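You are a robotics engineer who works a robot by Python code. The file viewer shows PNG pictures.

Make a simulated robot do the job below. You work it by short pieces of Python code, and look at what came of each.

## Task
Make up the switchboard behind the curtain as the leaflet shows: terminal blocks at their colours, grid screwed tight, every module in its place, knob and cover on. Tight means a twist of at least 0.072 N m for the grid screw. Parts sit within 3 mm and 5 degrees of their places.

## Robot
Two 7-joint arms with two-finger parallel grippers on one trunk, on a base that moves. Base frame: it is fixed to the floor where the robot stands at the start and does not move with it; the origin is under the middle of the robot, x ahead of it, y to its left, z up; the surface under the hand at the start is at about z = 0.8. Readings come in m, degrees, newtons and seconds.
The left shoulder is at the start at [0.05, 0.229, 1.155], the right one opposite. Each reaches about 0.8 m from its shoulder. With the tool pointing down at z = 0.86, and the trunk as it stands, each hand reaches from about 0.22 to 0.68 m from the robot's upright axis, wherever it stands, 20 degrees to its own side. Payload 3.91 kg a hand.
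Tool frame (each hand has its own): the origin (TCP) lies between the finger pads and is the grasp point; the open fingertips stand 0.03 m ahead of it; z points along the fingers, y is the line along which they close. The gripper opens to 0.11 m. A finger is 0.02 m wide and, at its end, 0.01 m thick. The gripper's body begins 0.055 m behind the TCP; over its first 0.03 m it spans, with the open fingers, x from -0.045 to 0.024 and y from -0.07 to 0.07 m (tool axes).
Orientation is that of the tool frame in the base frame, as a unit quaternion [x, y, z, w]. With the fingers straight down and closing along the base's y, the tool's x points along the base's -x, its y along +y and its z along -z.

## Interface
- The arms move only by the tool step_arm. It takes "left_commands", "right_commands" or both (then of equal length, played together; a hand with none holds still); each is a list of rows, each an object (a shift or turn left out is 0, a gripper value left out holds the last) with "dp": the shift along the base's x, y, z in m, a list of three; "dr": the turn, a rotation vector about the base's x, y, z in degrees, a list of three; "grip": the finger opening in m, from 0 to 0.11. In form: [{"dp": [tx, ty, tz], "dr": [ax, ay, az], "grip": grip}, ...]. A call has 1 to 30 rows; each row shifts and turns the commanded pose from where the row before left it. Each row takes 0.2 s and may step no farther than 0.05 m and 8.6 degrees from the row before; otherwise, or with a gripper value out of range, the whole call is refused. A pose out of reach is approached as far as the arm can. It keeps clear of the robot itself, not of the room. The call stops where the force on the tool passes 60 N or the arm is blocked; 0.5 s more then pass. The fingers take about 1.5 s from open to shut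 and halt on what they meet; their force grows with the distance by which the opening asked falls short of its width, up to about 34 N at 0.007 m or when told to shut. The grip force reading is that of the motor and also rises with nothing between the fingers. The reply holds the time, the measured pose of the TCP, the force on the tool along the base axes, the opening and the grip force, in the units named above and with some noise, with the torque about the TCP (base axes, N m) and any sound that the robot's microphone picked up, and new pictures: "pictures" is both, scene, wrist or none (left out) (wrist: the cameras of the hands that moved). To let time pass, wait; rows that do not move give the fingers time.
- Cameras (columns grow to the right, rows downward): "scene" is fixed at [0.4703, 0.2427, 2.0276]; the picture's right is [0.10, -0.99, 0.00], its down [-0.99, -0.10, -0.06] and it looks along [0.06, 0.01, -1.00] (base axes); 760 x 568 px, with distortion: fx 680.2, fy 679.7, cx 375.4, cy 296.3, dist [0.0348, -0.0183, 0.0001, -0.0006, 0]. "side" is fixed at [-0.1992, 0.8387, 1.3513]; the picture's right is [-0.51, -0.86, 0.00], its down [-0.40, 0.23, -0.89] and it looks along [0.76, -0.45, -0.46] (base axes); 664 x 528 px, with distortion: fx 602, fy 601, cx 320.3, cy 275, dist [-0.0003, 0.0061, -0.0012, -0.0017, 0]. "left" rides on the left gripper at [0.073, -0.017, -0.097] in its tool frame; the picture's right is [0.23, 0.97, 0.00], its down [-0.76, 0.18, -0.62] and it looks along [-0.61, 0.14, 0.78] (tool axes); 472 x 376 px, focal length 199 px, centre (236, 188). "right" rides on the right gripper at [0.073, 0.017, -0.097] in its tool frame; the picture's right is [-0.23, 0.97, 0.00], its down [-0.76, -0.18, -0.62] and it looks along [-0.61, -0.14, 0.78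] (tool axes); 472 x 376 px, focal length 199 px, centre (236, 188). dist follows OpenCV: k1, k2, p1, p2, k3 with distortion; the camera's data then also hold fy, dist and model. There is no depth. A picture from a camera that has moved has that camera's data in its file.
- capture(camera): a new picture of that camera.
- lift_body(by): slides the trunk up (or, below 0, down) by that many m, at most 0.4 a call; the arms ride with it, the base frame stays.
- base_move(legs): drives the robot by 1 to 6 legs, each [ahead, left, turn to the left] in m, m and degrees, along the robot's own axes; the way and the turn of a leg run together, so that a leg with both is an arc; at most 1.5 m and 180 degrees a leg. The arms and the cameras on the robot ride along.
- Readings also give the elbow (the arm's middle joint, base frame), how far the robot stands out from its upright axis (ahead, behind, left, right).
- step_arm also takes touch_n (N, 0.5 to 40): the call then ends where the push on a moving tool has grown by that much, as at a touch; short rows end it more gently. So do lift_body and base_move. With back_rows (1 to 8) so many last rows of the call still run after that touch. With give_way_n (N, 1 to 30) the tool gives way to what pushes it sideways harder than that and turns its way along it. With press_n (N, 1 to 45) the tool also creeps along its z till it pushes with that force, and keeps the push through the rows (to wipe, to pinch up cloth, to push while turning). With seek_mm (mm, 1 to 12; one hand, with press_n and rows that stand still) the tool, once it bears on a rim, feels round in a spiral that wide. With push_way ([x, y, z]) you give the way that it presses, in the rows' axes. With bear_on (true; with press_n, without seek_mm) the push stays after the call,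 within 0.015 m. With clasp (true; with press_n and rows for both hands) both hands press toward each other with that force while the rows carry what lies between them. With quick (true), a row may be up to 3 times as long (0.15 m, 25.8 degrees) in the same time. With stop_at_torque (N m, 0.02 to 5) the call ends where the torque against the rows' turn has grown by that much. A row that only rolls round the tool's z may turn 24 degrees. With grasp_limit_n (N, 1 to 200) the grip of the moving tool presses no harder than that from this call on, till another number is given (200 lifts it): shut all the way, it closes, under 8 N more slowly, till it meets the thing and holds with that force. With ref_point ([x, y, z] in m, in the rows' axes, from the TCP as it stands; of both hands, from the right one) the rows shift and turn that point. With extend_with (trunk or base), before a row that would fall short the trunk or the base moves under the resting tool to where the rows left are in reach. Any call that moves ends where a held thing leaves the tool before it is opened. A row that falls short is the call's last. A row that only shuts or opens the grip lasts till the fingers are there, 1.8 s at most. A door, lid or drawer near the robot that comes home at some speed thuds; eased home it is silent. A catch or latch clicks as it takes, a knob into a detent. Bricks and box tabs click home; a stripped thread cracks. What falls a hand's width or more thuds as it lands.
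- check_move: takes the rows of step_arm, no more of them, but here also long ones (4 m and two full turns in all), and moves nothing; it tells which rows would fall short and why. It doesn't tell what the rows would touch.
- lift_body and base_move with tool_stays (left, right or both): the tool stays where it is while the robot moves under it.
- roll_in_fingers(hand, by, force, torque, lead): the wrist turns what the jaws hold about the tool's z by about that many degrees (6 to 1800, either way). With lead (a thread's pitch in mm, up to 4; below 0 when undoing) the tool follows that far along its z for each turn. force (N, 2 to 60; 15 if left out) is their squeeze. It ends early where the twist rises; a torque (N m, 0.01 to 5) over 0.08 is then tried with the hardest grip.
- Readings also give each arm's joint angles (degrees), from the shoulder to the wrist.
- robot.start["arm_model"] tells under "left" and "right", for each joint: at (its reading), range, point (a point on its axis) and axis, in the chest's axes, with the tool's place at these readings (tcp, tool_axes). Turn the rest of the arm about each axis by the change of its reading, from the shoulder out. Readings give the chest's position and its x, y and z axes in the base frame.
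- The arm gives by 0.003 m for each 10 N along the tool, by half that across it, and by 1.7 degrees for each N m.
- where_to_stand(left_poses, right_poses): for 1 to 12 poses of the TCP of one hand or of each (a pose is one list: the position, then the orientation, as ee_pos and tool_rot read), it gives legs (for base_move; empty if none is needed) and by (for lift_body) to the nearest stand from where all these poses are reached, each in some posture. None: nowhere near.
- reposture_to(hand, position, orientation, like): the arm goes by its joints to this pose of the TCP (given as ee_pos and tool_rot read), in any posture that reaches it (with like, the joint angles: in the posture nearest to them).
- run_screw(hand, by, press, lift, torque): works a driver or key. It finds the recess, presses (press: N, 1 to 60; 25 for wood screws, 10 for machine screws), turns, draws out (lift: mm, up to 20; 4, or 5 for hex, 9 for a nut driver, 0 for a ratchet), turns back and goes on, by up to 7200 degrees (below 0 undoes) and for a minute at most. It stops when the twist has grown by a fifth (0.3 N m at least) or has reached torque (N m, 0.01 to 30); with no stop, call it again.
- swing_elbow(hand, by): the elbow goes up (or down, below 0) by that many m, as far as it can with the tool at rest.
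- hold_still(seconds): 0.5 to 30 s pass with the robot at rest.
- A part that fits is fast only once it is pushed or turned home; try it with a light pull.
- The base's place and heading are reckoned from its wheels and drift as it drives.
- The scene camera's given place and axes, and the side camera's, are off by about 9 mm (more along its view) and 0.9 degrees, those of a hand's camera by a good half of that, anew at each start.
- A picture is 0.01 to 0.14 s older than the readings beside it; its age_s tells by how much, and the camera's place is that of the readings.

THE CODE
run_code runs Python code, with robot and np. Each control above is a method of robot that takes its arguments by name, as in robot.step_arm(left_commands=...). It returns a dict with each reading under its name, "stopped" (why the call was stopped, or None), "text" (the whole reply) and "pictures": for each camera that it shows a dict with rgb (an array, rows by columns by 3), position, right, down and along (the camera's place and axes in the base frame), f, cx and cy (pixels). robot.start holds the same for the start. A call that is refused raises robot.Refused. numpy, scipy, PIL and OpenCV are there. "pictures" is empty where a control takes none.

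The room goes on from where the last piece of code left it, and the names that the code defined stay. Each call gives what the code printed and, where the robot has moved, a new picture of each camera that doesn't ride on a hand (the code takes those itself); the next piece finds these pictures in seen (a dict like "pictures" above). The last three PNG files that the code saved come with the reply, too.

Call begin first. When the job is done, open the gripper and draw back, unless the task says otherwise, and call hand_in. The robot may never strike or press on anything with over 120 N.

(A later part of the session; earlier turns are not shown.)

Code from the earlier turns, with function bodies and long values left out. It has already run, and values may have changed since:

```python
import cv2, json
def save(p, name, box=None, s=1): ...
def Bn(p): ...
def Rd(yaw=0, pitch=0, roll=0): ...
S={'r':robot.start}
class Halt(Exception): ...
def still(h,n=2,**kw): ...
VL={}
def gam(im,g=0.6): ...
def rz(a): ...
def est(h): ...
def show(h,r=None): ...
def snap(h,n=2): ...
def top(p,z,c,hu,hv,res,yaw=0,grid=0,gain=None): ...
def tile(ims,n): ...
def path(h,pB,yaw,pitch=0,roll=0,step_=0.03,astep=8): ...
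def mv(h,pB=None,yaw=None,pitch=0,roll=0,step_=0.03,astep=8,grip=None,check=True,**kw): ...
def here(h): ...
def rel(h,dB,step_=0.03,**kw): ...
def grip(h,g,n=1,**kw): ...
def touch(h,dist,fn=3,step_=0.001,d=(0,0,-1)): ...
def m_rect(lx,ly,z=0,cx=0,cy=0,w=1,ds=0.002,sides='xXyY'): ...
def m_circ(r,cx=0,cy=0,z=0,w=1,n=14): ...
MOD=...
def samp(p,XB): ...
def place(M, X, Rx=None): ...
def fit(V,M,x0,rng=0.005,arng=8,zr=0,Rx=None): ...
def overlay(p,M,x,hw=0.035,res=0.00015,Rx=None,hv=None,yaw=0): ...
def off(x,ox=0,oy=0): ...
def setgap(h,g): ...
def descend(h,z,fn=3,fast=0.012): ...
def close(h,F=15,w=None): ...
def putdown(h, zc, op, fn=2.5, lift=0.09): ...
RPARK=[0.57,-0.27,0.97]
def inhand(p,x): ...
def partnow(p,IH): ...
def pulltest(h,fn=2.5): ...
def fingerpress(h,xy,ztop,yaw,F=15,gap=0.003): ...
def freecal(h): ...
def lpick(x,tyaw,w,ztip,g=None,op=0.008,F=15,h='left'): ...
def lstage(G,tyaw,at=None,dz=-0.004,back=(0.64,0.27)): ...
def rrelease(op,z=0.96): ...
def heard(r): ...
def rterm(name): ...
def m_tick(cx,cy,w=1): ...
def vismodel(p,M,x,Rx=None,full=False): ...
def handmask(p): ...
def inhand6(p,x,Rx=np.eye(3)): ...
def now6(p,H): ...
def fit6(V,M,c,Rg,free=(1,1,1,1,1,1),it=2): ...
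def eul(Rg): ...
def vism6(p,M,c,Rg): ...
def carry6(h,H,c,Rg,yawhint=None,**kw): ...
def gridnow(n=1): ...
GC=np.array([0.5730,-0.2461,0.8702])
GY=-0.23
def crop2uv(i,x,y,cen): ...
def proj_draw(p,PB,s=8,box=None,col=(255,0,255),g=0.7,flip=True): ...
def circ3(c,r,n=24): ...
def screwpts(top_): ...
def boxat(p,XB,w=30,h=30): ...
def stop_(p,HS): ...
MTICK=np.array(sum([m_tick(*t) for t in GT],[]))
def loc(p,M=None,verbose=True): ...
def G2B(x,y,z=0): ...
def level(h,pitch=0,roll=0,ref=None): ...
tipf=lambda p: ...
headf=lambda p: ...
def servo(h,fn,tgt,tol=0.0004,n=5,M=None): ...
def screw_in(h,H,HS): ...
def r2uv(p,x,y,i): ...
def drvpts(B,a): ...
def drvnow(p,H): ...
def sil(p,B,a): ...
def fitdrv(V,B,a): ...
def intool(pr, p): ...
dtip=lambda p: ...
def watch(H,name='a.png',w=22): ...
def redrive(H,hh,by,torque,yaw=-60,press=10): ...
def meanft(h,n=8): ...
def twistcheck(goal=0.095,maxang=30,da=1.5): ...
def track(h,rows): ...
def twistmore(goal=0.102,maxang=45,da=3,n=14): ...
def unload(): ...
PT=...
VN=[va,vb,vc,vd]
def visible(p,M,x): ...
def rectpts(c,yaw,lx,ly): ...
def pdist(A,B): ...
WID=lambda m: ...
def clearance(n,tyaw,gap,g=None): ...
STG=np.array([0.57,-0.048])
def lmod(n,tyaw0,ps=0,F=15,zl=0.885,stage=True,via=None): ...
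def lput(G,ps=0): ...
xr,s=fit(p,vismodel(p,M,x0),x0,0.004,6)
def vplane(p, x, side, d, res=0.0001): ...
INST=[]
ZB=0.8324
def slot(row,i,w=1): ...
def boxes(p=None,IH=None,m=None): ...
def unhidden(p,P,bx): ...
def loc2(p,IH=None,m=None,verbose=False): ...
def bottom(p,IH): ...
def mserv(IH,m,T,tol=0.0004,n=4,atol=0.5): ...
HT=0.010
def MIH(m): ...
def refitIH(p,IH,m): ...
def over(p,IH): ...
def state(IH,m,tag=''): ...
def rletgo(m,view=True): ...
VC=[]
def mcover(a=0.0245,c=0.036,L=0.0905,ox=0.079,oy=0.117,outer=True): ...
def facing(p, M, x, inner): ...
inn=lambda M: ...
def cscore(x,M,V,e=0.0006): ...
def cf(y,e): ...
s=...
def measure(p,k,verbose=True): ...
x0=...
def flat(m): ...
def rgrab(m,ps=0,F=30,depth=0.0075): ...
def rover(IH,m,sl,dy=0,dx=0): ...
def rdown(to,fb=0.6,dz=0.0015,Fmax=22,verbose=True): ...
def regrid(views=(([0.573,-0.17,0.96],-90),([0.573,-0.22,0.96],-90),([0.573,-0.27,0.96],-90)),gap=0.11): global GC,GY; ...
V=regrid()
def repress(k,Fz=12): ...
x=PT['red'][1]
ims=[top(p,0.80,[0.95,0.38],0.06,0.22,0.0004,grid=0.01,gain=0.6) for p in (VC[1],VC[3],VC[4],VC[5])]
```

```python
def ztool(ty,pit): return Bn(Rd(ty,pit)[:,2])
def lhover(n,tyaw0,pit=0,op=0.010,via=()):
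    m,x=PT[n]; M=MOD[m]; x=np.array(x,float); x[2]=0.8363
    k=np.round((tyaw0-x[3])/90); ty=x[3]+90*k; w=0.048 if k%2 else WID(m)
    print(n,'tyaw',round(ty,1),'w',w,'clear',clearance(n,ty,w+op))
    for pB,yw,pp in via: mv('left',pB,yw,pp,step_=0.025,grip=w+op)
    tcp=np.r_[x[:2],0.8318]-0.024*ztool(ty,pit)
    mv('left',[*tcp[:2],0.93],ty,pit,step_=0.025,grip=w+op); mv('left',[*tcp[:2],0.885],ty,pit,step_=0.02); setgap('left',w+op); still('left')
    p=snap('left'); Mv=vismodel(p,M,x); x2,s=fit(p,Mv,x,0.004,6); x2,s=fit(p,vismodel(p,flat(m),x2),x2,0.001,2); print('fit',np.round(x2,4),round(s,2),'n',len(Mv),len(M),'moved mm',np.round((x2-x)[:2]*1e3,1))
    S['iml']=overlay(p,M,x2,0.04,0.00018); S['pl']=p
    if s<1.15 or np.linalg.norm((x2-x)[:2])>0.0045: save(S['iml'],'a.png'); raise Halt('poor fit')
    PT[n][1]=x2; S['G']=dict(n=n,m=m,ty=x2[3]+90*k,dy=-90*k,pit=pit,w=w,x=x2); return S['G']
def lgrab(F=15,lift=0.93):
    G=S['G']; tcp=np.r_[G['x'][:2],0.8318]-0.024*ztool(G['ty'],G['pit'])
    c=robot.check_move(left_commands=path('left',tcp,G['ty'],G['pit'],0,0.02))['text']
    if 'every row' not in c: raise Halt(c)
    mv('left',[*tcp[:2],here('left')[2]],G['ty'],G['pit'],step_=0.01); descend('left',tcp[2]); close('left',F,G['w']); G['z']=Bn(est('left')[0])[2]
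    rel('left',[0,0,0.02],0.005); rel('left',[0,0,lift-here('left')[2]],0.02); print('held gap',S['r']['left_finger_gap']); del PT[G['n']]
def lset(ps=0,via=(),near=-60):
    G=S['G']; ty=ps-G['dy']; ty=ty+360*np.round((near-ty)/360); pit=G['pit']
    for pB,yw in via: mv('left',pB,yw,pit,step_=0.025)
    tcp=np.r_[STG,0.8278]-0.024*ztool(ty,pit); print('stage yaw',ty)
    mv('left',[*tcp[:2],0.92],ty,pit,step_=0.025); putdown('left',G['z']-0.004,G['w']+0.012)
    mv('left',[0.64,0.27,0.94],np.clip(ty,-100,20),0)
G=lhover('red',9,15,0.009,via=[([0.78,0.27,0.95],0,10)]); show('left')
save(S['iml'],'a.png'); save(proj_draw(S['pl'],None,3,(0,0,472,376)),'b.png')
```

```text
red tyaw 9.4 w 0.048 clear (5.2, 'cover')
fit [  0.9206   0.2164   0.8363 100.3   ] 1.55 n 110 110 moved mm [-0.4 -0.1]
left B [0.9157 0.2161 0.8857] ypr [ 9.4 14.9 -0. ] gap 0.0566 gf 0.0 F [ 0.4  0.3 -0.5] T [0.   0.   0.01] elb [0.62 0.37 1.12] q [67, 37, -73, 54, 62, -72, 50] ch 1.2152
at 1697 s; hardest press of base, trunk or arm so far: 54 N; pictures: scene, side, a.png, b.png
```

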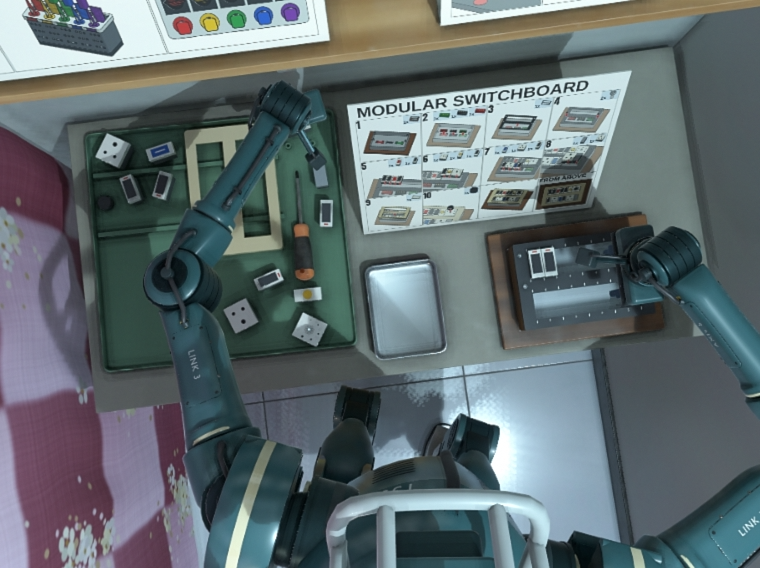

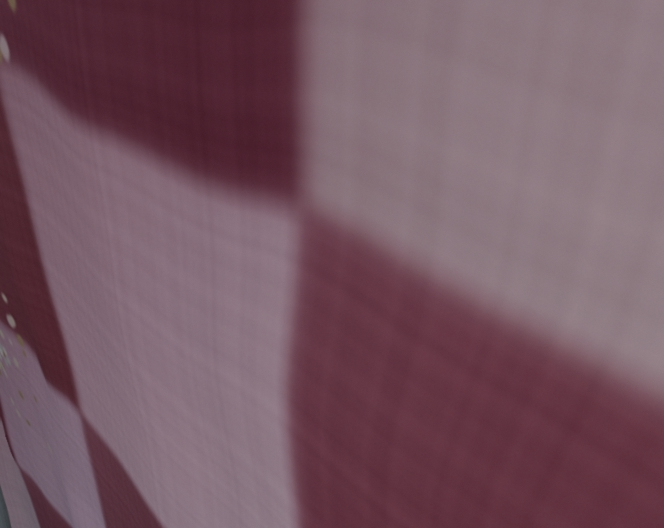

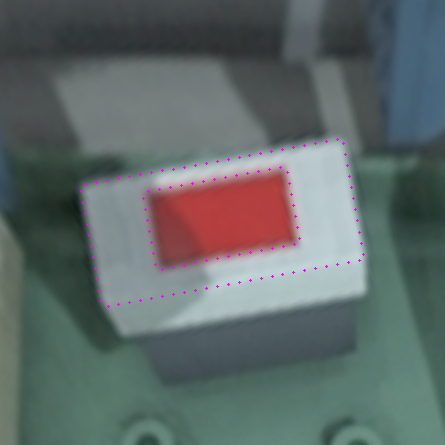

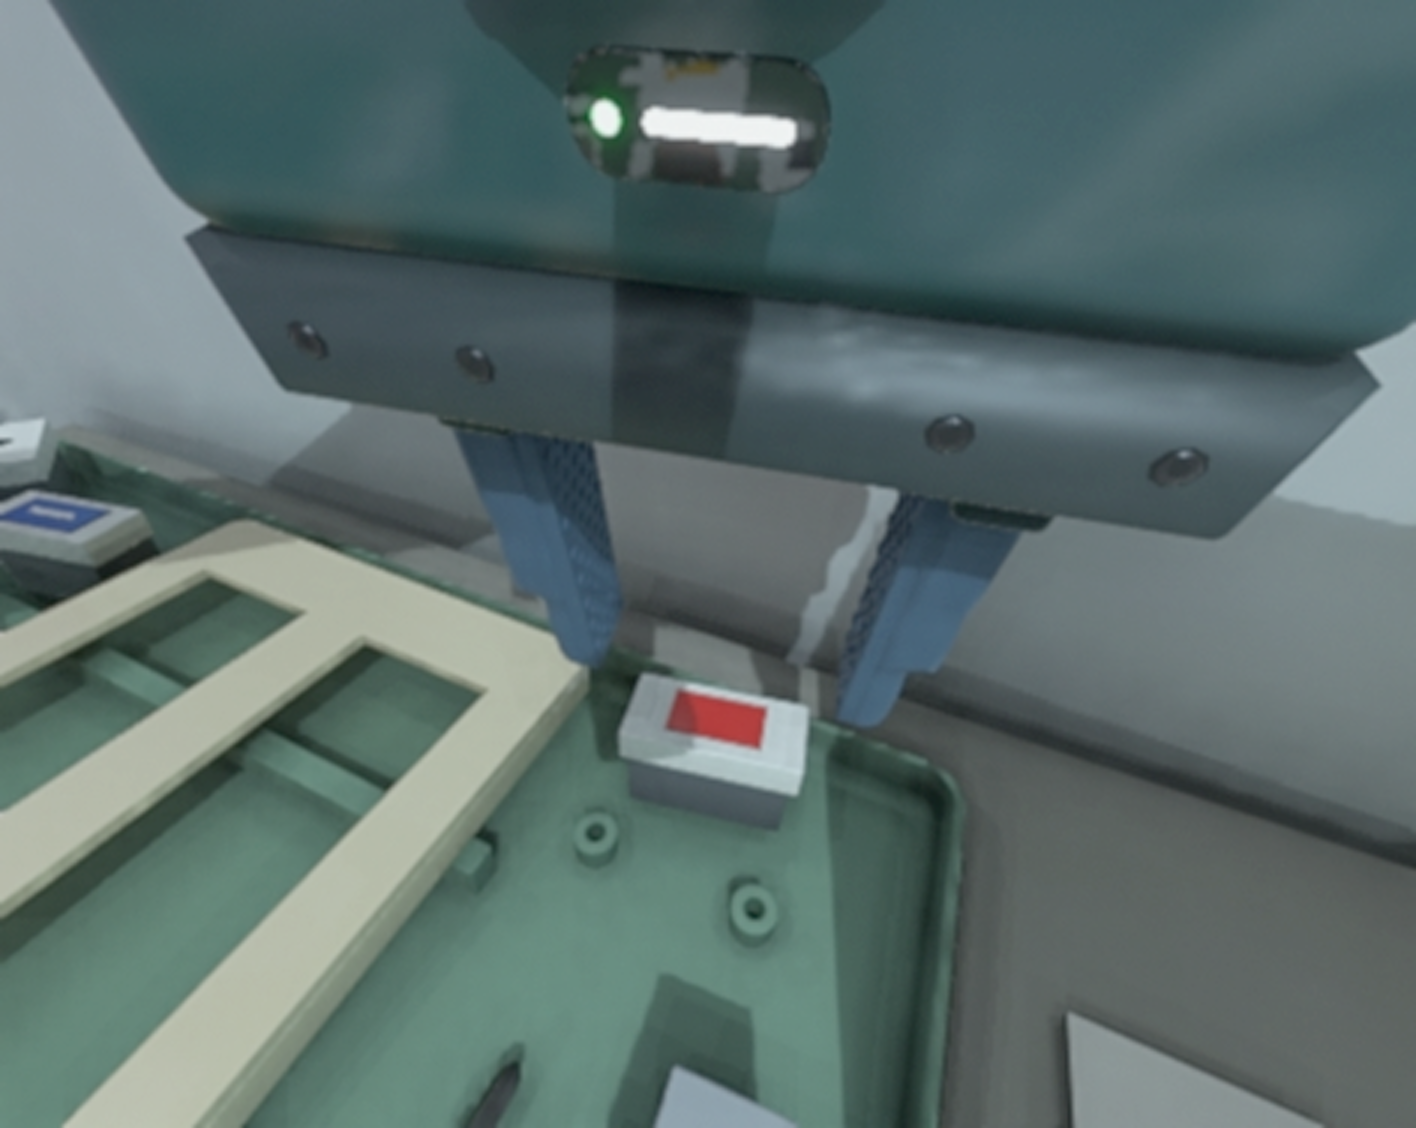

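```python
def rdown(to=-0.6,dz=0.0012,Fmax=22,verbose=True):
    IH=S['IH']; m=S['m']; hs=[]; e=np.zeros(2); F=np.zeros(3); log=[]
    for i in range(45):
        c=np.clip(e*0.55+F[:2]/3400*0.6,-0.0005,0.0005)
        r=rel('right',[c[0],c[1],-dz],0.0007); hs+=heard(r); r=still('right',2); hs+=heard(r); F=Bn(r['right_mean force'])
        p=loc2(snap('right',1),IH,m); e=S['T'][:2]-partnow(p,IH)[:2]; o=over(p,IH)
        log.append('%.1f:%.0fN(%.1f,%.1f)'%(o,F[2],e[0]*1e3,e[1]*1e3))
        if hs or o<to or F[2]>Fmax or (o>8.8 and F[2]>9): break
    print(' '.join(log),hs); S['p']=p; return hs,o,F
def rinsert(m,sl,dy=-0.0003,dx=0.0001):
    p=rover(S['IH'],m,sl,dy,dx); IH=S['IH']; o=over(p,IH)
    st=touch('right',(o-20)*1e-3,2.5,0.001); p=state(IH,m,'lowered'); S['p']=p
    if st: rshow(); raise Halt('early touch')
    hs,o,F=rdown()
    if 'snap' not in hs: rshow(); raise Halt('no snap')
    rletgo(m); save(S['imi'],'a.png',s=1.5)
def rshow():
    p=S['p']; save(proj_draw(p,np.vstack([place(MOD[S['m']],partnow(p,S['IH']))[0],place(MTICK,np.r_[GC,GY])[0]]),5,(110,40,370,230)),'b.png')
def rletgo(m):
    sl=S['sl']; F=Bn(S['r']['right_mean force'])
    for i in range(2):
        r=rel('right',[*np.clip(F[:2]/3400*0.7,-0.0005,0.0005),-0.0012],0.0007); r=still('right',2); F=Bn(r['right_mean force'])
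    p=loc2(snap('right',1),S['IH'],m); print('home F',np.round(F,1),'over',round(over(p,S['IH']),1))
    rel('right',[0,0,min(0.007,max(0,(F[2]-4)/1800))],0.001)
    grip('right',0.054,1); rel('right',[0,0,0.02],0.005); rel('right',[0,0,0.025],0.015); INST.append((m,int(np.sign(sl[0])),sl[1]))
    grip('right',0.075,1); p=loc2(snap('right',3),verbose=True); x0=np.r_[G2B(sl[0],sl[1],HT),GY]; measure(p,len(INST)-1); S['pi']=p
    S['imi']=overlay(p,MOD[m],x0,0.04,0.00018,hv=0.06); return p
lgrab(); lset(0,via=[([0.76,0.27,0.935],-20),([0.63,0.20,0.935],-70)])
rgrab('red'); rinsert('red',slot(1,3),-0.00035); mv('right',RPARK,-90)
```

```text
closed gap 0.047 gf 12.4 F [ 0.1 -0.  -0. ]
held gap 0.0469
stage yaw -90.0
   >> stopped in row 10 (left hand): touch
put down at 0.8513 expected 0.8521 touch True
staged [ 0.5699 -0.049   0.8324 -0.2   ] 1.66
closed gap 0.047 gf 30.2 F [-0.1 -0.2  0.1]
 in hand [ 1.9   0.   23.29] s 1.28
 in hand [ 1.6   0.   23.29] s 1.45
 servo err mm [-0.14  0.83] deg 0.25 top over seat 36.2 tilt [0.23 0.15]
 servo err mm [-0.49 -0.34] deg 0.29 top over seat 36.9 tilt [0.19 0.21]
 servo err mm [-0.31  0.24] deg 0.29 top over seat 37.2 tilt [0.18 0.2 ]
lowered err mm [-0.07  0.33] over seat 19.1 F [-0.1 -0.1  0. ] heard []
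   >> heard: snap
17.8:-0N(0.1,0.6) 17.0:0N(-0.1,0.4) 15.9:1N(-0.3,-0.4) 15.3:2N(-0.3,-0.3) 14.4:2N(0.1,-0.3) 13.9:3N(0.2,-0.2) 12.1:3N(0.2,-0.2) 10.7:3N(0.2,-0.2) 9.7:3N(0.3,-0.2) 8.2:3N(-0.0,-0.2) 7.8:4N(0.2,-0.2) 7.8:4N(0.1,-0.2) 7.3:6N(0.1,-0.2) 6.7:8N(0.0,-0.2) 6.2:10N(0.0,-0.3) 5.5:11N(-0.1,-0.3) 2.8:9N(-0.2,-0.3) 2.2:8N(-0.1,-0.3) 1.5:9N(-0.1,-0.2) -0.1:10N(-0.2,-0.2) ['snap']
home F [ 0.1  0.3 13.8] over -0.1
  loc mm [-0.17 -0.16 -0.51] n 159 s 1.95
2 red off mm [0.4 0.5] deg 0.1 s 1.78 n 110
at 1773 s; hardest press of base, trunk or arm so far: 54 N; pictures: scene, side, a.png
```

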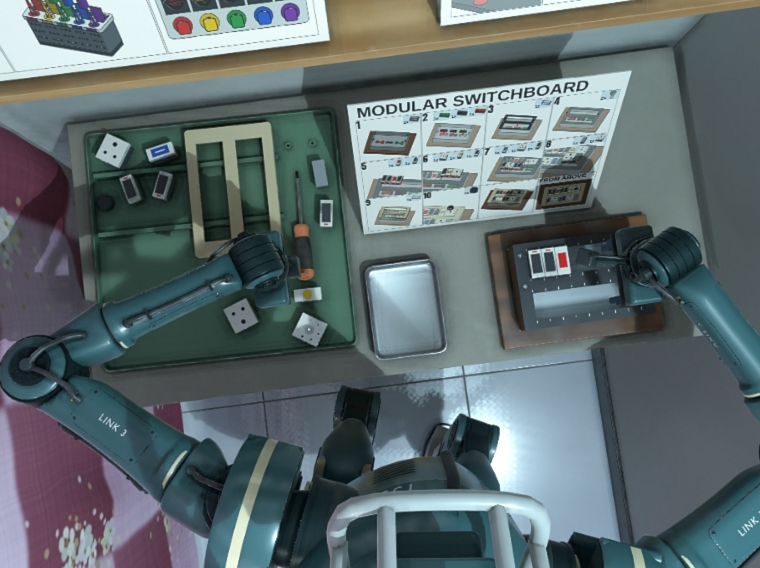

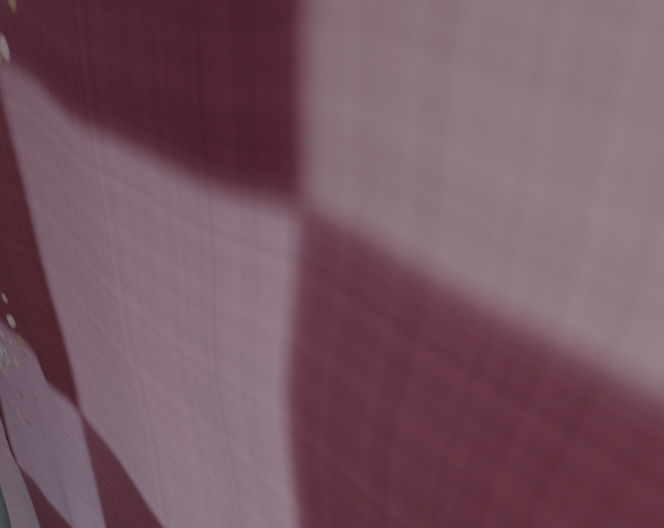

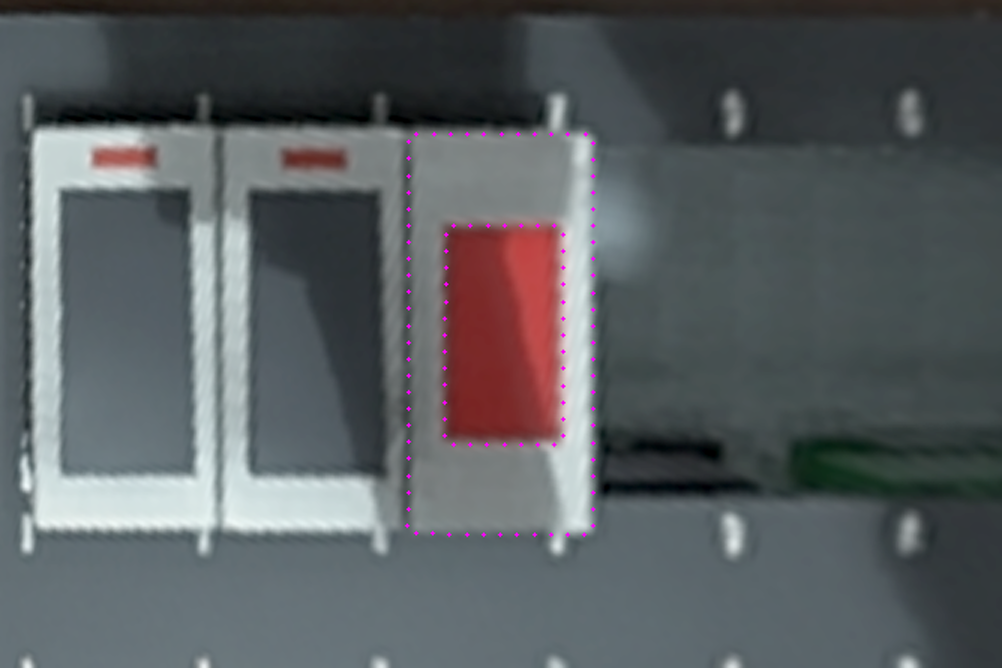

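```python
def markok():
    G=S['G']; x=G['x']; d=[samp(S['pl'],np.r_[off(x,sg*0.0198),x[2]][None])[0] for sg in (1,-1)]; rd=[a[0]-(a[1]+a[2])/2 for a in d]; print('red',np.round(rd,2))
    if rd[0]<rd[1]+0.5: save(S['iml'],'a.png'); raise Halt('mark')
lhover('swD',-164); markok(); lgrab(); lset(0,via=[([0.62,0.20,0.93],-120)])
rgrab('switch'); rinsert('switch',slot(1,4),-0.0003); mv('right',RPARK,-90)
```

```text
swD tyaw -163.7 w 0.048 clear (7.5, 'drv')
fit [  0.6475   0.3009   0.8363 -73.6   ] 1.7 n 136 136 moved mm [ 0.4 -0.4]
red [ 0.1  -0.63]
closed gap 0.0472 gf 12.0 F [ 0.  -0.1 -0.1]
held gap 0.0472
stage yaw -90.0
   >> stopped in row 9 (left hand): touch
put down at 0.8522 expected 0.8523 touch True
staged [ 0.5711 -0.0467  0.8324  0.2   ] 1.53
closed gap 0.047 gf 30.0 F [0.  0.  0.3]
 in hand [ 0.43  0.   21.24] s 1.29
 in hand [ 0.23  0.   21.23] s 1.63
 servo err mm [ 1.33 -0.18] deg -0.15 top over seat 36.4 tilt [-0.31 -0.06]
 servo err mm [-0.43 -0.17] deg -0.06 top over seat 36.7 tilt [-0.29 -0.1 ]
 servo err mm [ 0.85 -0.26] deg 0.02 top over seat 36.4 tilt [-0.34 -0.04]
 servo err mm [ 0.61 -0.27] deg 0.02 top over seat 36.7 tilt [-0.33 -0.04]
lowered err mm [-0.98 -0.21] over seat 20.2 F [ 0.1 -0.1 -0.1] heard []
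   >> heard: snap
18.6:0N(-0.7,-0.3) 16.4:0N(0.1,-0.2) 16.0:1N(-0.1,-0.5) 14.9:3N(-0.1,-0.5) 14.9:3N(-0.1,-0.5) 14.2:4N(-0.2,-0.5) 12.1:3N(0.0,-0.5) 10.5:3N(0.6,-0.3) 9.6:3N(0.7,-0.3) 8.3:4N(0.7,-0.3) 8.0:4N(0.6,-0.2) 7.8:5N(0.5,-0.4) 7.5:7N(0.1,-0.4) 6.6:9N(-0.2,-0.5) 6.2:10N(-0.1,-0.3) 5.9:12N(-0.0,-0.4) 3.1:9N(-0.1,-0.4) 2.3:9N(0.0,-0.3) 1.0:9N(0.0,-0.4) ['snap']
home F [-0.9  1.1 11.7] over 0.5
  loc mm [ 0.18 -0.51  0.16] n 173 s 2.06
3 switch off mm [ 0.4 -0.3] deg -0.1 s 1.84 n 88
at 1850 s; hardest press of base, trunk or arm so far: 54 N; pictures: scene, side, a.png
```

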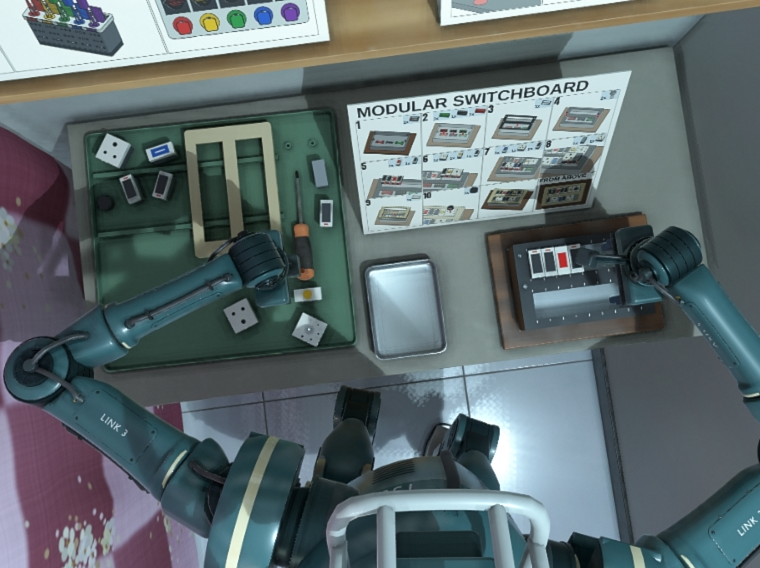

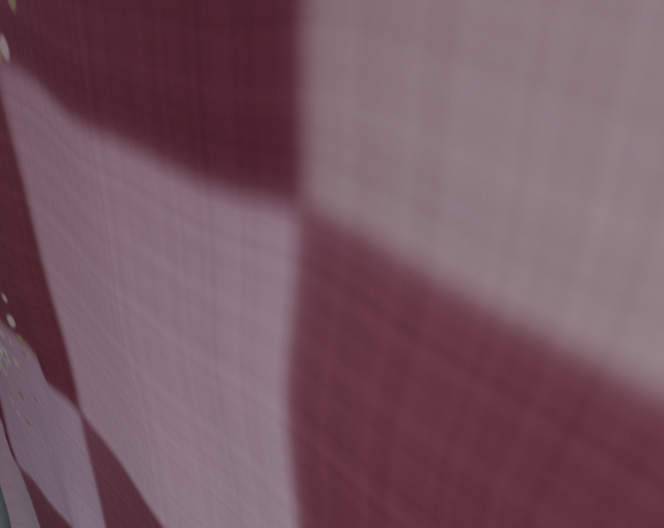

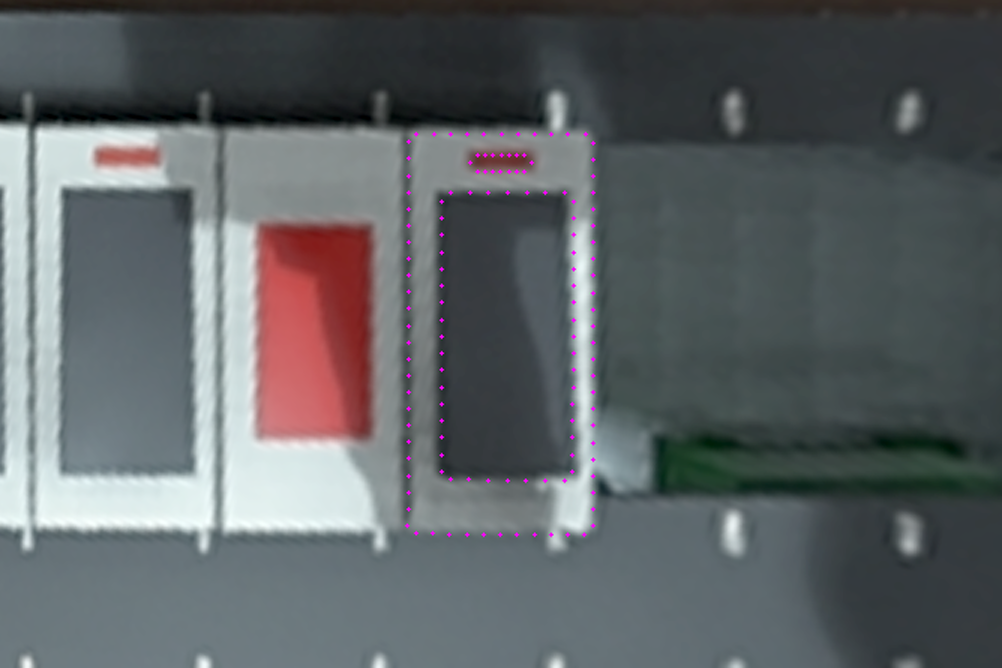

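```python
lhover('swC',-98,op=0.009); markok(); lgrab(); lset(180,via=[([0.63,0.21,0.93],-95)])
rgrab('switch',180,depth=0.007); mv('right',[*STG,0.96],-90); rinsert('switch',slot(1,5),-0.0004); mv('right',RPARK,-90)
```

```text
swC tyaw -97.9 w 0.048 clear (10.5, 'grey')
fit [  0.7534   0.1831   0.8363 171.6   ] 1.72 n 136 136 moved mm [ 0.7 -0.5]
red [ 1.43 -0.79]
closed gap 0.0469 gf 13.2 F [0.1 0.1 0.2]
held gap 0.0469
stage yaw -90.0
   >> stopped in row 7 (left hand): touch
put down at 0.8525 expected 0.852 touch True
staged [  0.5696  -0.0486   0.8324 179.8   ] 1.72
closed gap 0.0471 gf 30.4 F [-0.2 -0.  -0.1]
 in hand [ 1.43  0.   22.2 ] s 1.56
 in hand [ 1.03  0.   22.2 ] s 1.57
 servo err mm [ 1.69 -2.59] deg -0.04 top over seat 36.2 tilt [-0.26 -0.12]
 servo err mm [-1.06 -0.04] deg -0.01 top over seat 36.2 tilt [-0.25 -0.01]
 servo err mm [-0.01  0.7 ] deg 0.04 top over seat 36.9 tilt [-0.29 -0.04]
 servo err mm [ 0.03 -0.17] deg 0.0 top over seat 36.3 tilt [-0.26 -0.13]
lowered err mm [0.24 0.55] over seat 19.9 F [ 0.1  0.1 -0.4] heard []
   >> heard: snap
19.1:-0N(0.0,0.5) 17.7:-0N(-0.8,0.6) 16.6:-0N(-0.6,0.6) 15.4:1N(0.2,-0.4) 15.1:2N(0.2,-0.4) 14.4:3N(0.3,-0.4) 13.8:4N(-0.2,-0.4) 11.7:3N(-0.2,-0.2) 10.3:2N(-0.3,-0.2) 9.0:3N(0.0,-0.4) 8.3:3N(-0.3,-0.3) 7.6:5N(0.1,-0.3) 7.5:6N(-0.2,-0.3) 6.9:8N(-0.0,-0.2) 6.4:9N(-0.4,-0.4) 5.8:10N(-0.2,-0.4) 3.6:9N(-0.2,-0.3) 3.4:9N(-0.1,-0.3) 1.2:9N(0.0,-0.3) ['snap']
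home F [-0.8  0.6 11. ] over 0.3
  loc mm [-0.01 -0.07  0.1 ] n 155 s 2.13
4 switch off mm [ 0.3 -0.4] deg 0.3 s 1.83 n 88
at 1934 s; hardest press of base, trunk or arm so far: 54 N; pictures: scene, side, a.png
```

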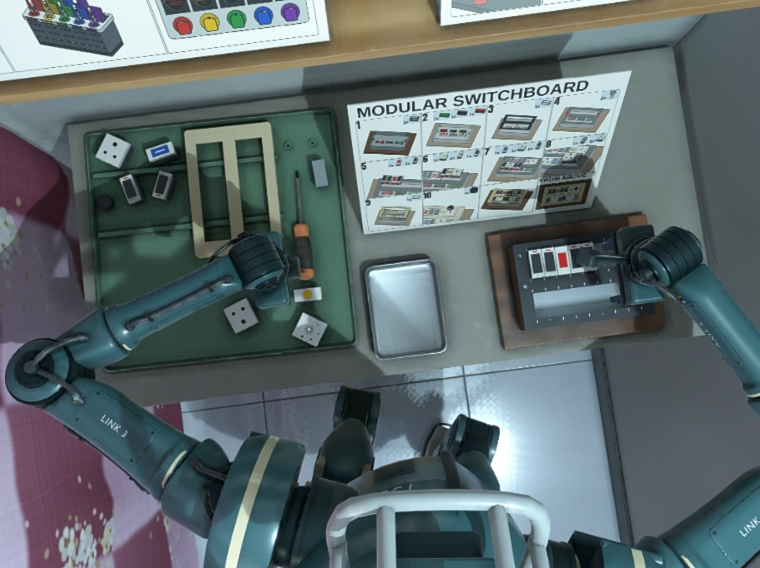

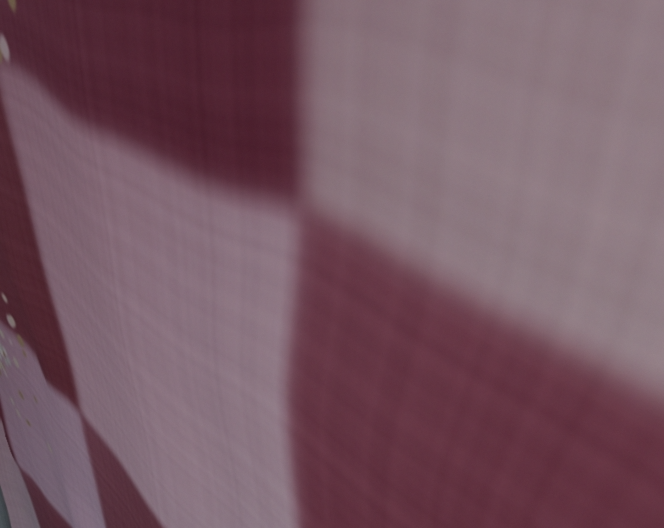

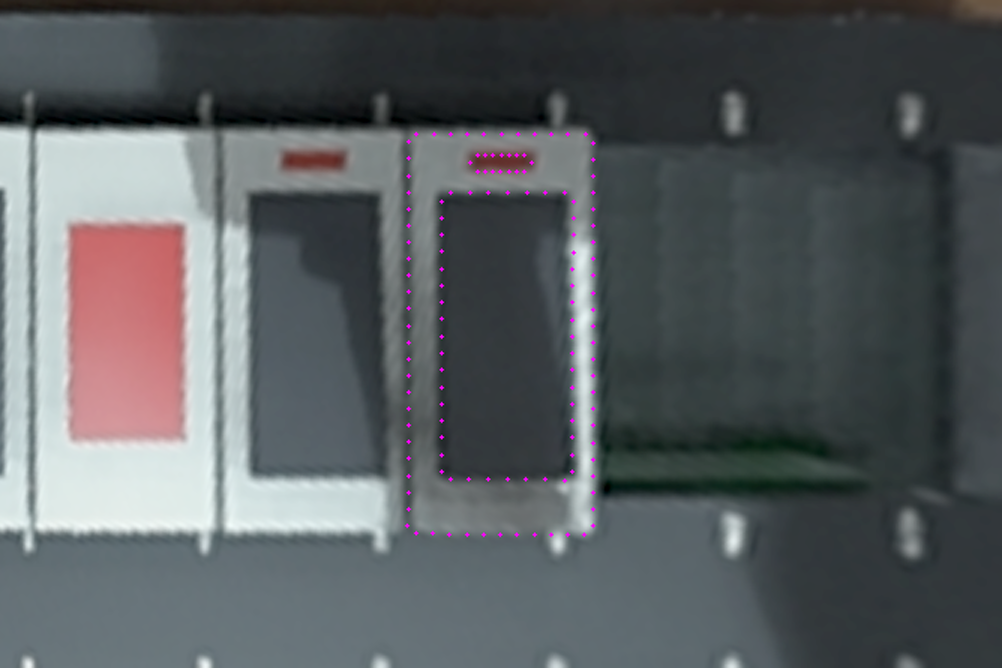

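```python
lhover('yellow',-2); lgrab(); lset(0,via=[([0.60,0.15,0.93],-40)])
rgrab('yellow',0,depth=0.007); rinsert('yellow',slot(1,6),-0.00035); mv('right',RPARK,-90); save(tile([S['iml'],S['imr']],2),'b.png')
```

```text
yellow tyaw -1.8 w 0.048 clear (20.6, 'drv')
fit [ 0.6107  0.2354  0.8363 88.2   ] 1.47 n 94 94 moved mm [-0.6  0.3]
closed gap 0.0471 gf 13.2 F [0.2 0.1 0. ]
held gap 0.0471
stage yaw -90.0
   >> stopped in row 9 (left hand): touch
put down at 0.8524 expected 0.8518 touch True
staged [ 0.5692 -0.0503  0.8324 -0.5   ] 1.43
closed gap 0.0468 gf 30.3 F [-0.  -0.   0.1]
 in hand [ 0.83  0.   22.01] s 1.28
 in hand [ 0.33  0.   22.01] s 1.58
 servo err mm [-0.16  0.97] deg -0.02 top over seat 35.5 tilt [-0.07  0.02]
 servo err mm [-0.33  0.07] deg 0.04 top over seat 35.4 tilt [-0.04 -0.02]
lowered err mm [-0.68 -0.65] over seat 20.1 F [ 0.6 -0.1 -0.4] heard []
   >> heard: snap
18.7:-0N(-0.5,0.4) 17.6:-0N(-0.6,-0.7) 16.2:0N(-0.6,-0.4) 15.1:1N(0.4,-0.1) 14.4:3N(0.5,-0.1) 14.1:3N(0.5,-0.1) 11.8:2N(-0.2,-0.2) 11.0:3N(-0.3,-0.4) 10.1:3N(-0.2,-0.4) 8.7:3N(-0.2,-0.3) 8.3:3N(-0.2,-0.3) 7.6:5N(-0.2,-0.3) 7.6:6N(-0.1,-0.3) 7.3:7N(-0.1,-0.3) 6.6:8N(0.0,-0.3) 6.0:10N(-0.0,-0.3) 5.5:12N(-0.0,-0.3) 3.4:9N(-0.0,-0.3) 2.4:9N(0.0,-0.2) 1.0:8N(-0.1,-0.3) ['snap']
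home F [-0.2  0.  12.6] over 0.0
  loc mm [ 0.11  0.04 -0.29] n 137 s 2.2
5 yellow off mm [ 0.4 -0.3] deg 0.3 s 1.73 n 94
at 2008 s; hardest press of base, trunk or arm so far: 54 N; pictures: scene, side, a.png, b.png
```

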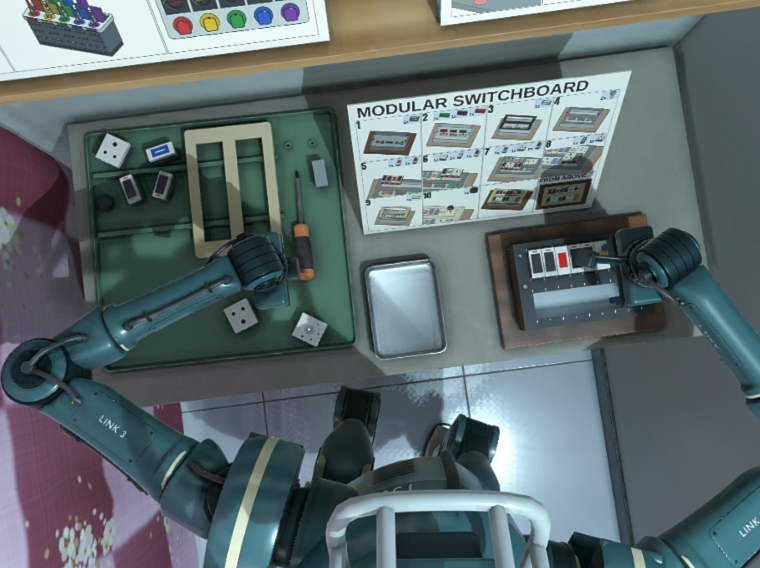

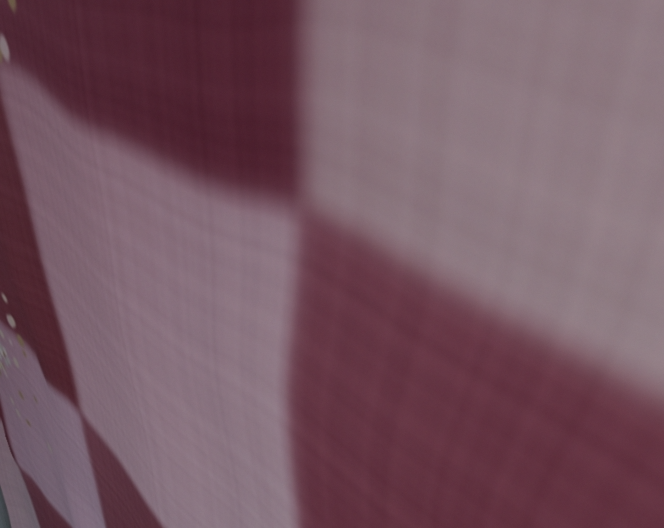

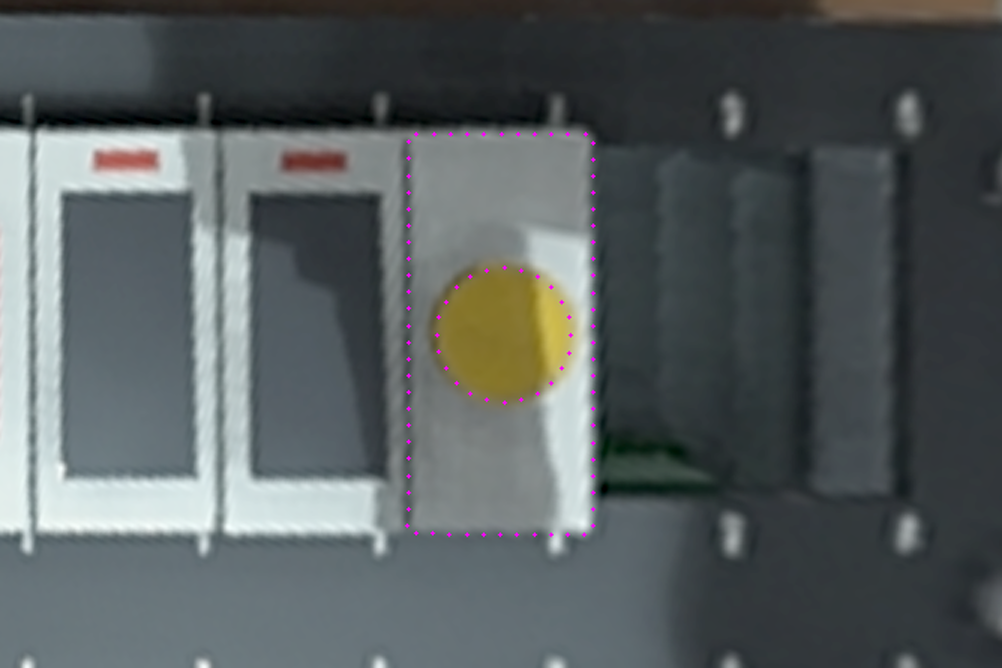

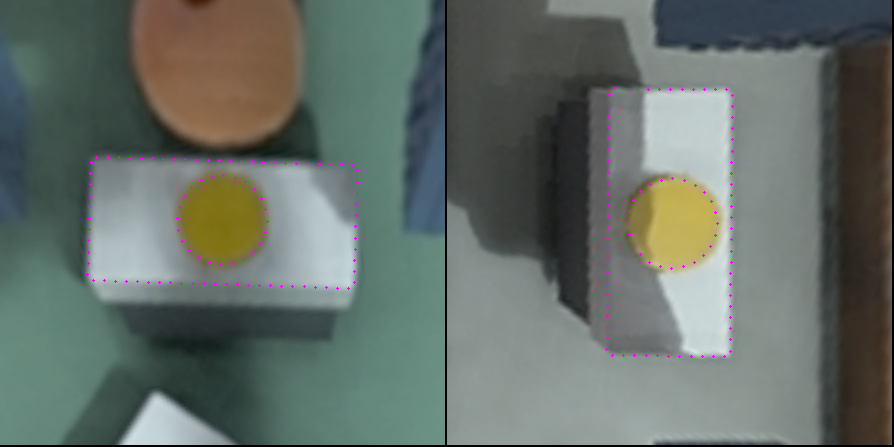

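```python
lhover('reg',-33); lgrab(); lset(180,via=[([0.58,0.15,0.93],-60)])
Vr=[]
for pB,yw in (([0.57,-0.10,0.925],-90),([0.57,-0.048,0.885],-90),([0.57,-0.005,0.885],-90)):
    mv('right',[pB[0],pB[1],max(pB[2],0.925)],yw,grip=0.11); mv('right',pB,yw); still('right'); Vr.append(snap('right',4))
mv('right',[*STG,0.93],-90)
x0=np.r_[STG,ZB,180]; xr,s=fit(Vr,MOD['reg'],x0,0.004,6,0.0015); print(xr,s)
save(tile([overlay(p,MOD['reg'],xr,0.03,0.0001) for p in Vr],3),'a.png')
Vl=[VL[k] for k in ('6','8','10','above')]
save(tile([cv2.resize(gam(Vl[0]['rgb'][::-1,::-1][225:315,210:300],0.7),None,fx=7,fy=7,interpolation=cv2.INTER_CUBIC),cv2.resize(gam(Vl[1]['rgb'][::-1,::-1][215:305,200:290],0.7),None,fx=7,fy=7,interpolation=cv2.INTER_CUBIC),cv2.resize(gam(Vl[2]['rgb'][::-1,::-1][240:330,200:290],0.7),None,fx=7,fy=7,interpolation=cv2.INTER_CUBIC)],3),'b.png')
```

```text
reg tyaw -33.5 w 0.048 clear (52.2, 'sock2')
fit [   0.5462    0.2416    0.8363 -123.5   ] 1.12 n 132 132 moved mm [-3.2  2. ]
Traceback (most recent call last):
  File "code131", line 1, in <module>
    lhover('reg',-33); lgrab(); lset(180,via=[([0.58,0.15,0.93],-60)])
    ~~~~~~^^^^^^^^^^^
  File "code126", line 11, in lhover
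    if s<1.15 or np.linalg.norm((x2-x)[:2])>0.0045: save(S['iml'],'a.png'); raise Halt('poor fit')
                                                                            ^^^^^^^^^^^^^^^^^^^^^^
Halt: poor fit
at 2011 s; hardest press of base, trunk or arm so far: 54 N; pictures: scene, side, a.png
```

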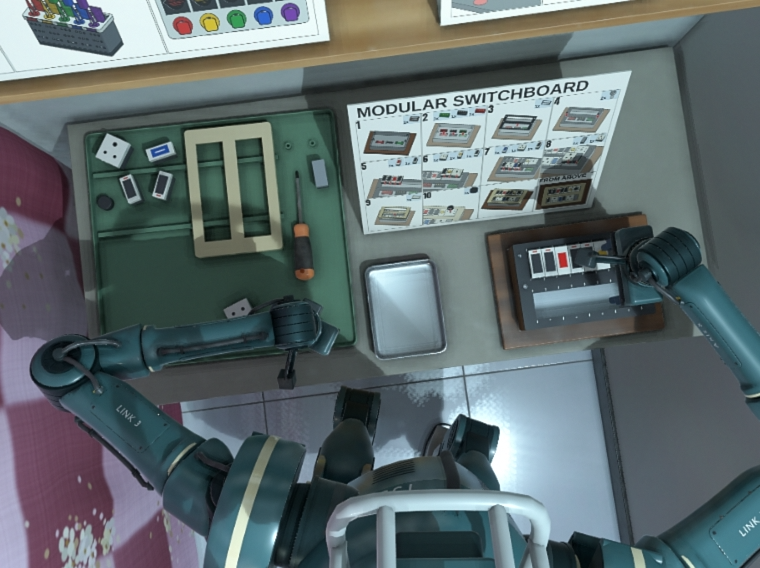

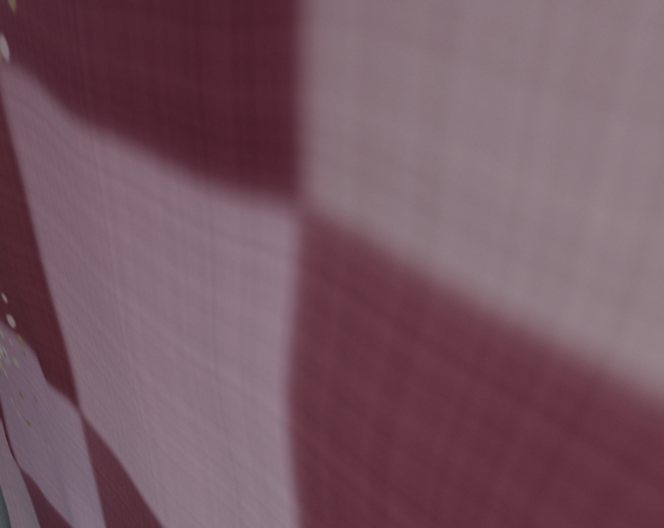

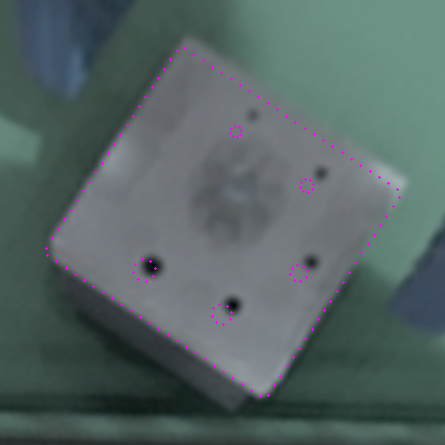

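```python
def smodel(p,m,x,fl=False):
    M=(flat(m) if fl else MOD[m]).copy(); w=WID(m)
    outer=((np.abs(np.abs(M[:,0])-0.024)<1e-5)&(np.abs(M[:,3])>0.99))|((np.abs(np.abs(M[:,1])-w/2)<1e-4)&(np.abs(M[:,4])>0.99))
    P,N=place(M,x); f=outer&(((Bn(p['position'])-P)*N).sum(1)>0)
    L=M[f].copy(); L[:,2]=-0.010; M[f,5]*=0.35
    return vismodel(p,np.vstack([M,L]),x)
def mfit(p,m,x,rng=0.004,arng=6):
    x2,s=fit(p,smodel(p,m,x),x,rng,arng); return fit(p,smodel(p,m,x2,True),x2,0.001,2)
p=S['pl']; x=np.array(PT['reg'][1]); x[2]=0.8363; x2,s=mfit(p,'reg',x); print(x2,s)
save(tile([overlay(p,smodel(p,'reg',x2),x2,0.036,0.0001)]+[overlay(q,MOD['reg'],fit(q,vismodel(q,MOD['reg'],x),x,0.002,2)[0],0.036,0.0001) for q in VN[:1]],2),'a.png')
print(np.round(MOD['reg'][-40:]*1e3,1)[::8])
```

```text
[   0.5484    0.2399    0.8363 -123.5   ] 1.267431901539663
[[  -6.    15.     0.  1000.     0.  1000. ]
 [  10.2   13.8    0.  1000.     0.  1000. ]
 [  18.     0.     0.  1000.     0.  1000. ]
 [  10.8  -13.8    0.  1000.     0.  1000. ]
 [  -5.   -15.     0.  1000.     0.  1000. ]]
at 2011 s; hardest press of base, trunk or arm so far: 54 N; pictures: a.png
```

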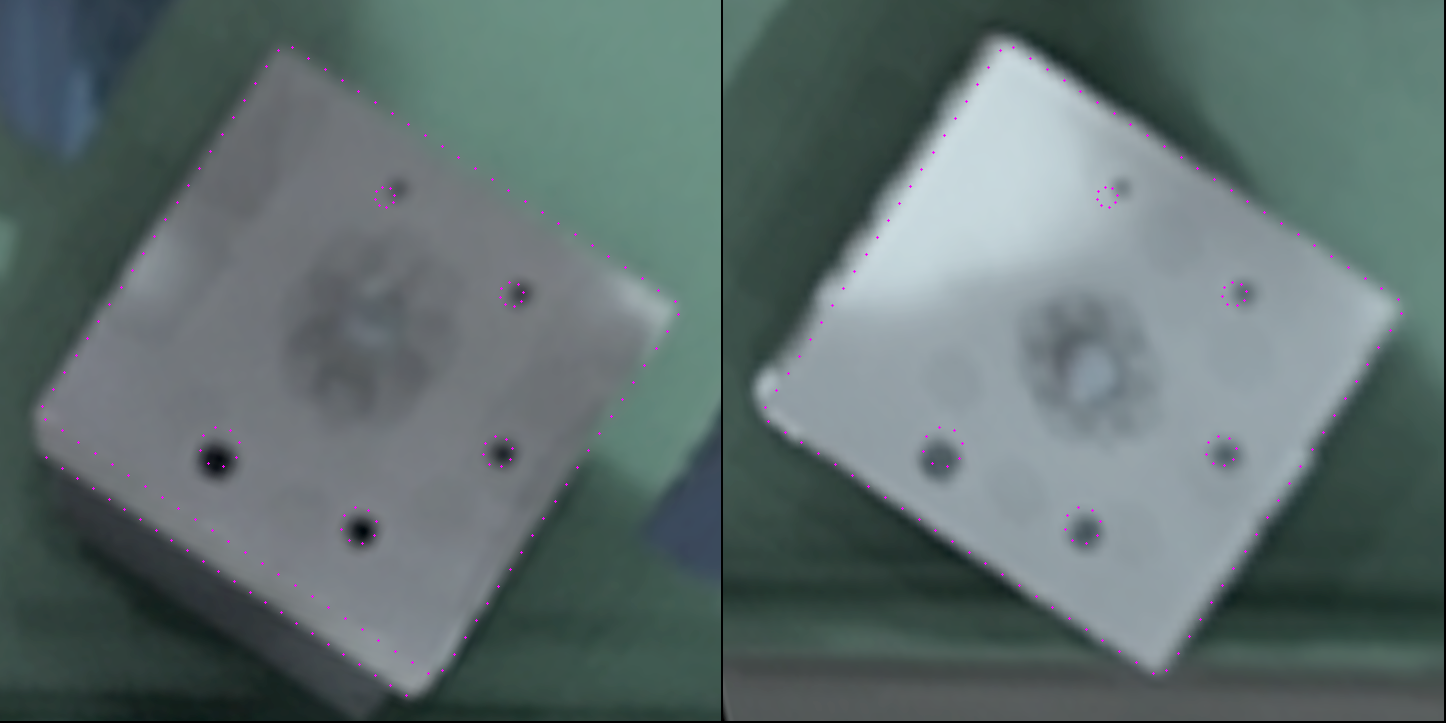

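```python
MOD['reg']=np.array(m_rect(0.048,0.0447)+sum([m_circ(r,0.017*np.cos(np.radians(a)),0.017*np.sin(np.radians(a)),n=8,w=1.5) for r,a in ((0.0011,110),(0.00135,55),(0.0016,0),(0.0018,-55),(0.0021,-110))],[]))
def lhover(n,tyaw0,pit=0,op=0.010,via=()):
    m,x=PT[n]; M=MOD[m]; x=np.array(x,float); x[2]=0.8363
    k=np.round((tyaw0-x[3])/90); ty=x[3]+90*k; w=0.048 if k%2 else WID(m)
    print(n,'tyaw',round(ty,1),'w',w,'clear',clearance(n,ty,w+op))
    for pB,yw,pp in via: mv('left',pB,yw,pp,step_=0.025,grip=w+op)
    tcp=np.r_[x[:2],0.8318]-0.024*ztool(ty,pit)
    if np.linalg.norm(here('left')[:2]-tcp[:2])>0.005: mv('left',[*tcp[:2],0.93],ty,pit,step_=0.025,grip=w+op)
    mv('left',[*tcp[:2],0.885],ty,pit,step_=0.02); setgap('left',w+op); still('left')
    p=snap('left',3); x2,s=mfit(p,m,x); print('fit',np.round(x2,4),round(s,2),'moved mm',np.round((x2-x)[:2]*1e3,1))
    S['iml']=overlay(p,M,x2,0.04,0.00018); S['pl']=p
    if s<1.15 or np.linalg.norm((x2-x)[:2])>0.003: save(S['iml'],'a.png'); raise Halt('poor fit')
    PT[n][1]=x2; S['G']=dict(n=n,m=m,ty=x2[3]+90*k,dy=-90*k,pit=pit,w=w,x=x2); return S['G']
lhover('reg',-33); lgrab(); lset(180,via=[([0.58,0.15,0.93],-60)])
Vr=[]
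for pB,yw in (([0.57,-0.10,0.925],-90),([0.57,-0.048,0.89],-90),([0.57,-0.005,0.89],-90)):
    mv('right',[pB[0],pB[1],max(pB[2],0.925)],yw,grip=0.11); mv('right',pB,yw); still('right'); Vr.append(snap('right',4))
mv('right',[*STG,0.93],-90)
x0=np.r_[STG,ZB,180]; xr,s=mfit(Vr[1],'reg',x0); print(xr,s)
save(tile([overlay(p,MOD['reg'],xr,0.03,0.0001) for p in Vr],3),'a.png')
Vl=[VL[k] for k in ('6','8','10','above')]
save(tile([cv2.resize(gam(Vl[0]['rgb'][::-1,::-1][235:325,210:300],0.7),None,fx=7,fy=7,interpolation=cv2.INTER_CUBIC),cv2.resize(gam(Vl[1]['rgb'][::-1,::-1][215:305,200:290],0.7),None,fx=7,fy=7,interpolation=cv2.INTER_CUBIC),cv2.resize(gam(Vl[2]['rgb'][::-1,::-1][240:330,200:290],0.7),None,fx=7,fy=7,interpolation=cv2.INTER_CUBIC)],3),'b.png')
```

```text
reg tyaw -33.5 w 0.048 clear (52.2, 'sock2')
fit [   0.5487    0.2399    0.8363 -123.5   ] 1.37 moved mm [-0.7  0.3]
closed gap 0.0472 gf 13.0 F [-0.1  0.4 -0.3]
held gap 0.0472
stage yaw -90.0
   >> stopped in row 9 (left hand): touch
put down at 0.8514 expected 0.8506 touch True
[  0.5703  -0.0485   0.8324 179.8   ] 1.8815498765641616
Traceback (most recent call last):
  File "code133", line 22, in <module>
    save(tile([cv2.resize(gam(Vl[0]['rgb'][::-1,::-1][235:325,210:300],0.7),None,fx=7,fy=7,interpolation=cv2.INTER_CUBIC),cv2.resize(gam(Vl[1]['rgb'][::-1,::-1][215:305,200:290],0.7),None,fx=7,fy=7,interpolation=cv2.INTER_CUBIC),cv2.resize(gam(Vl[2]['rgb'][::-1,::-1][240:330,200:290],0.7),None,fx=7,fy=7,interpolation=cv2.INTER_CUBIC)],3),'b.png')
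                              ~~~~~^^^^^^^
TypeError: tuple indices must be integers or slices, not str
at 2040 s; hardest press of base, trunk or arm so far: 54 N; pictures: scene, side, a.png
```

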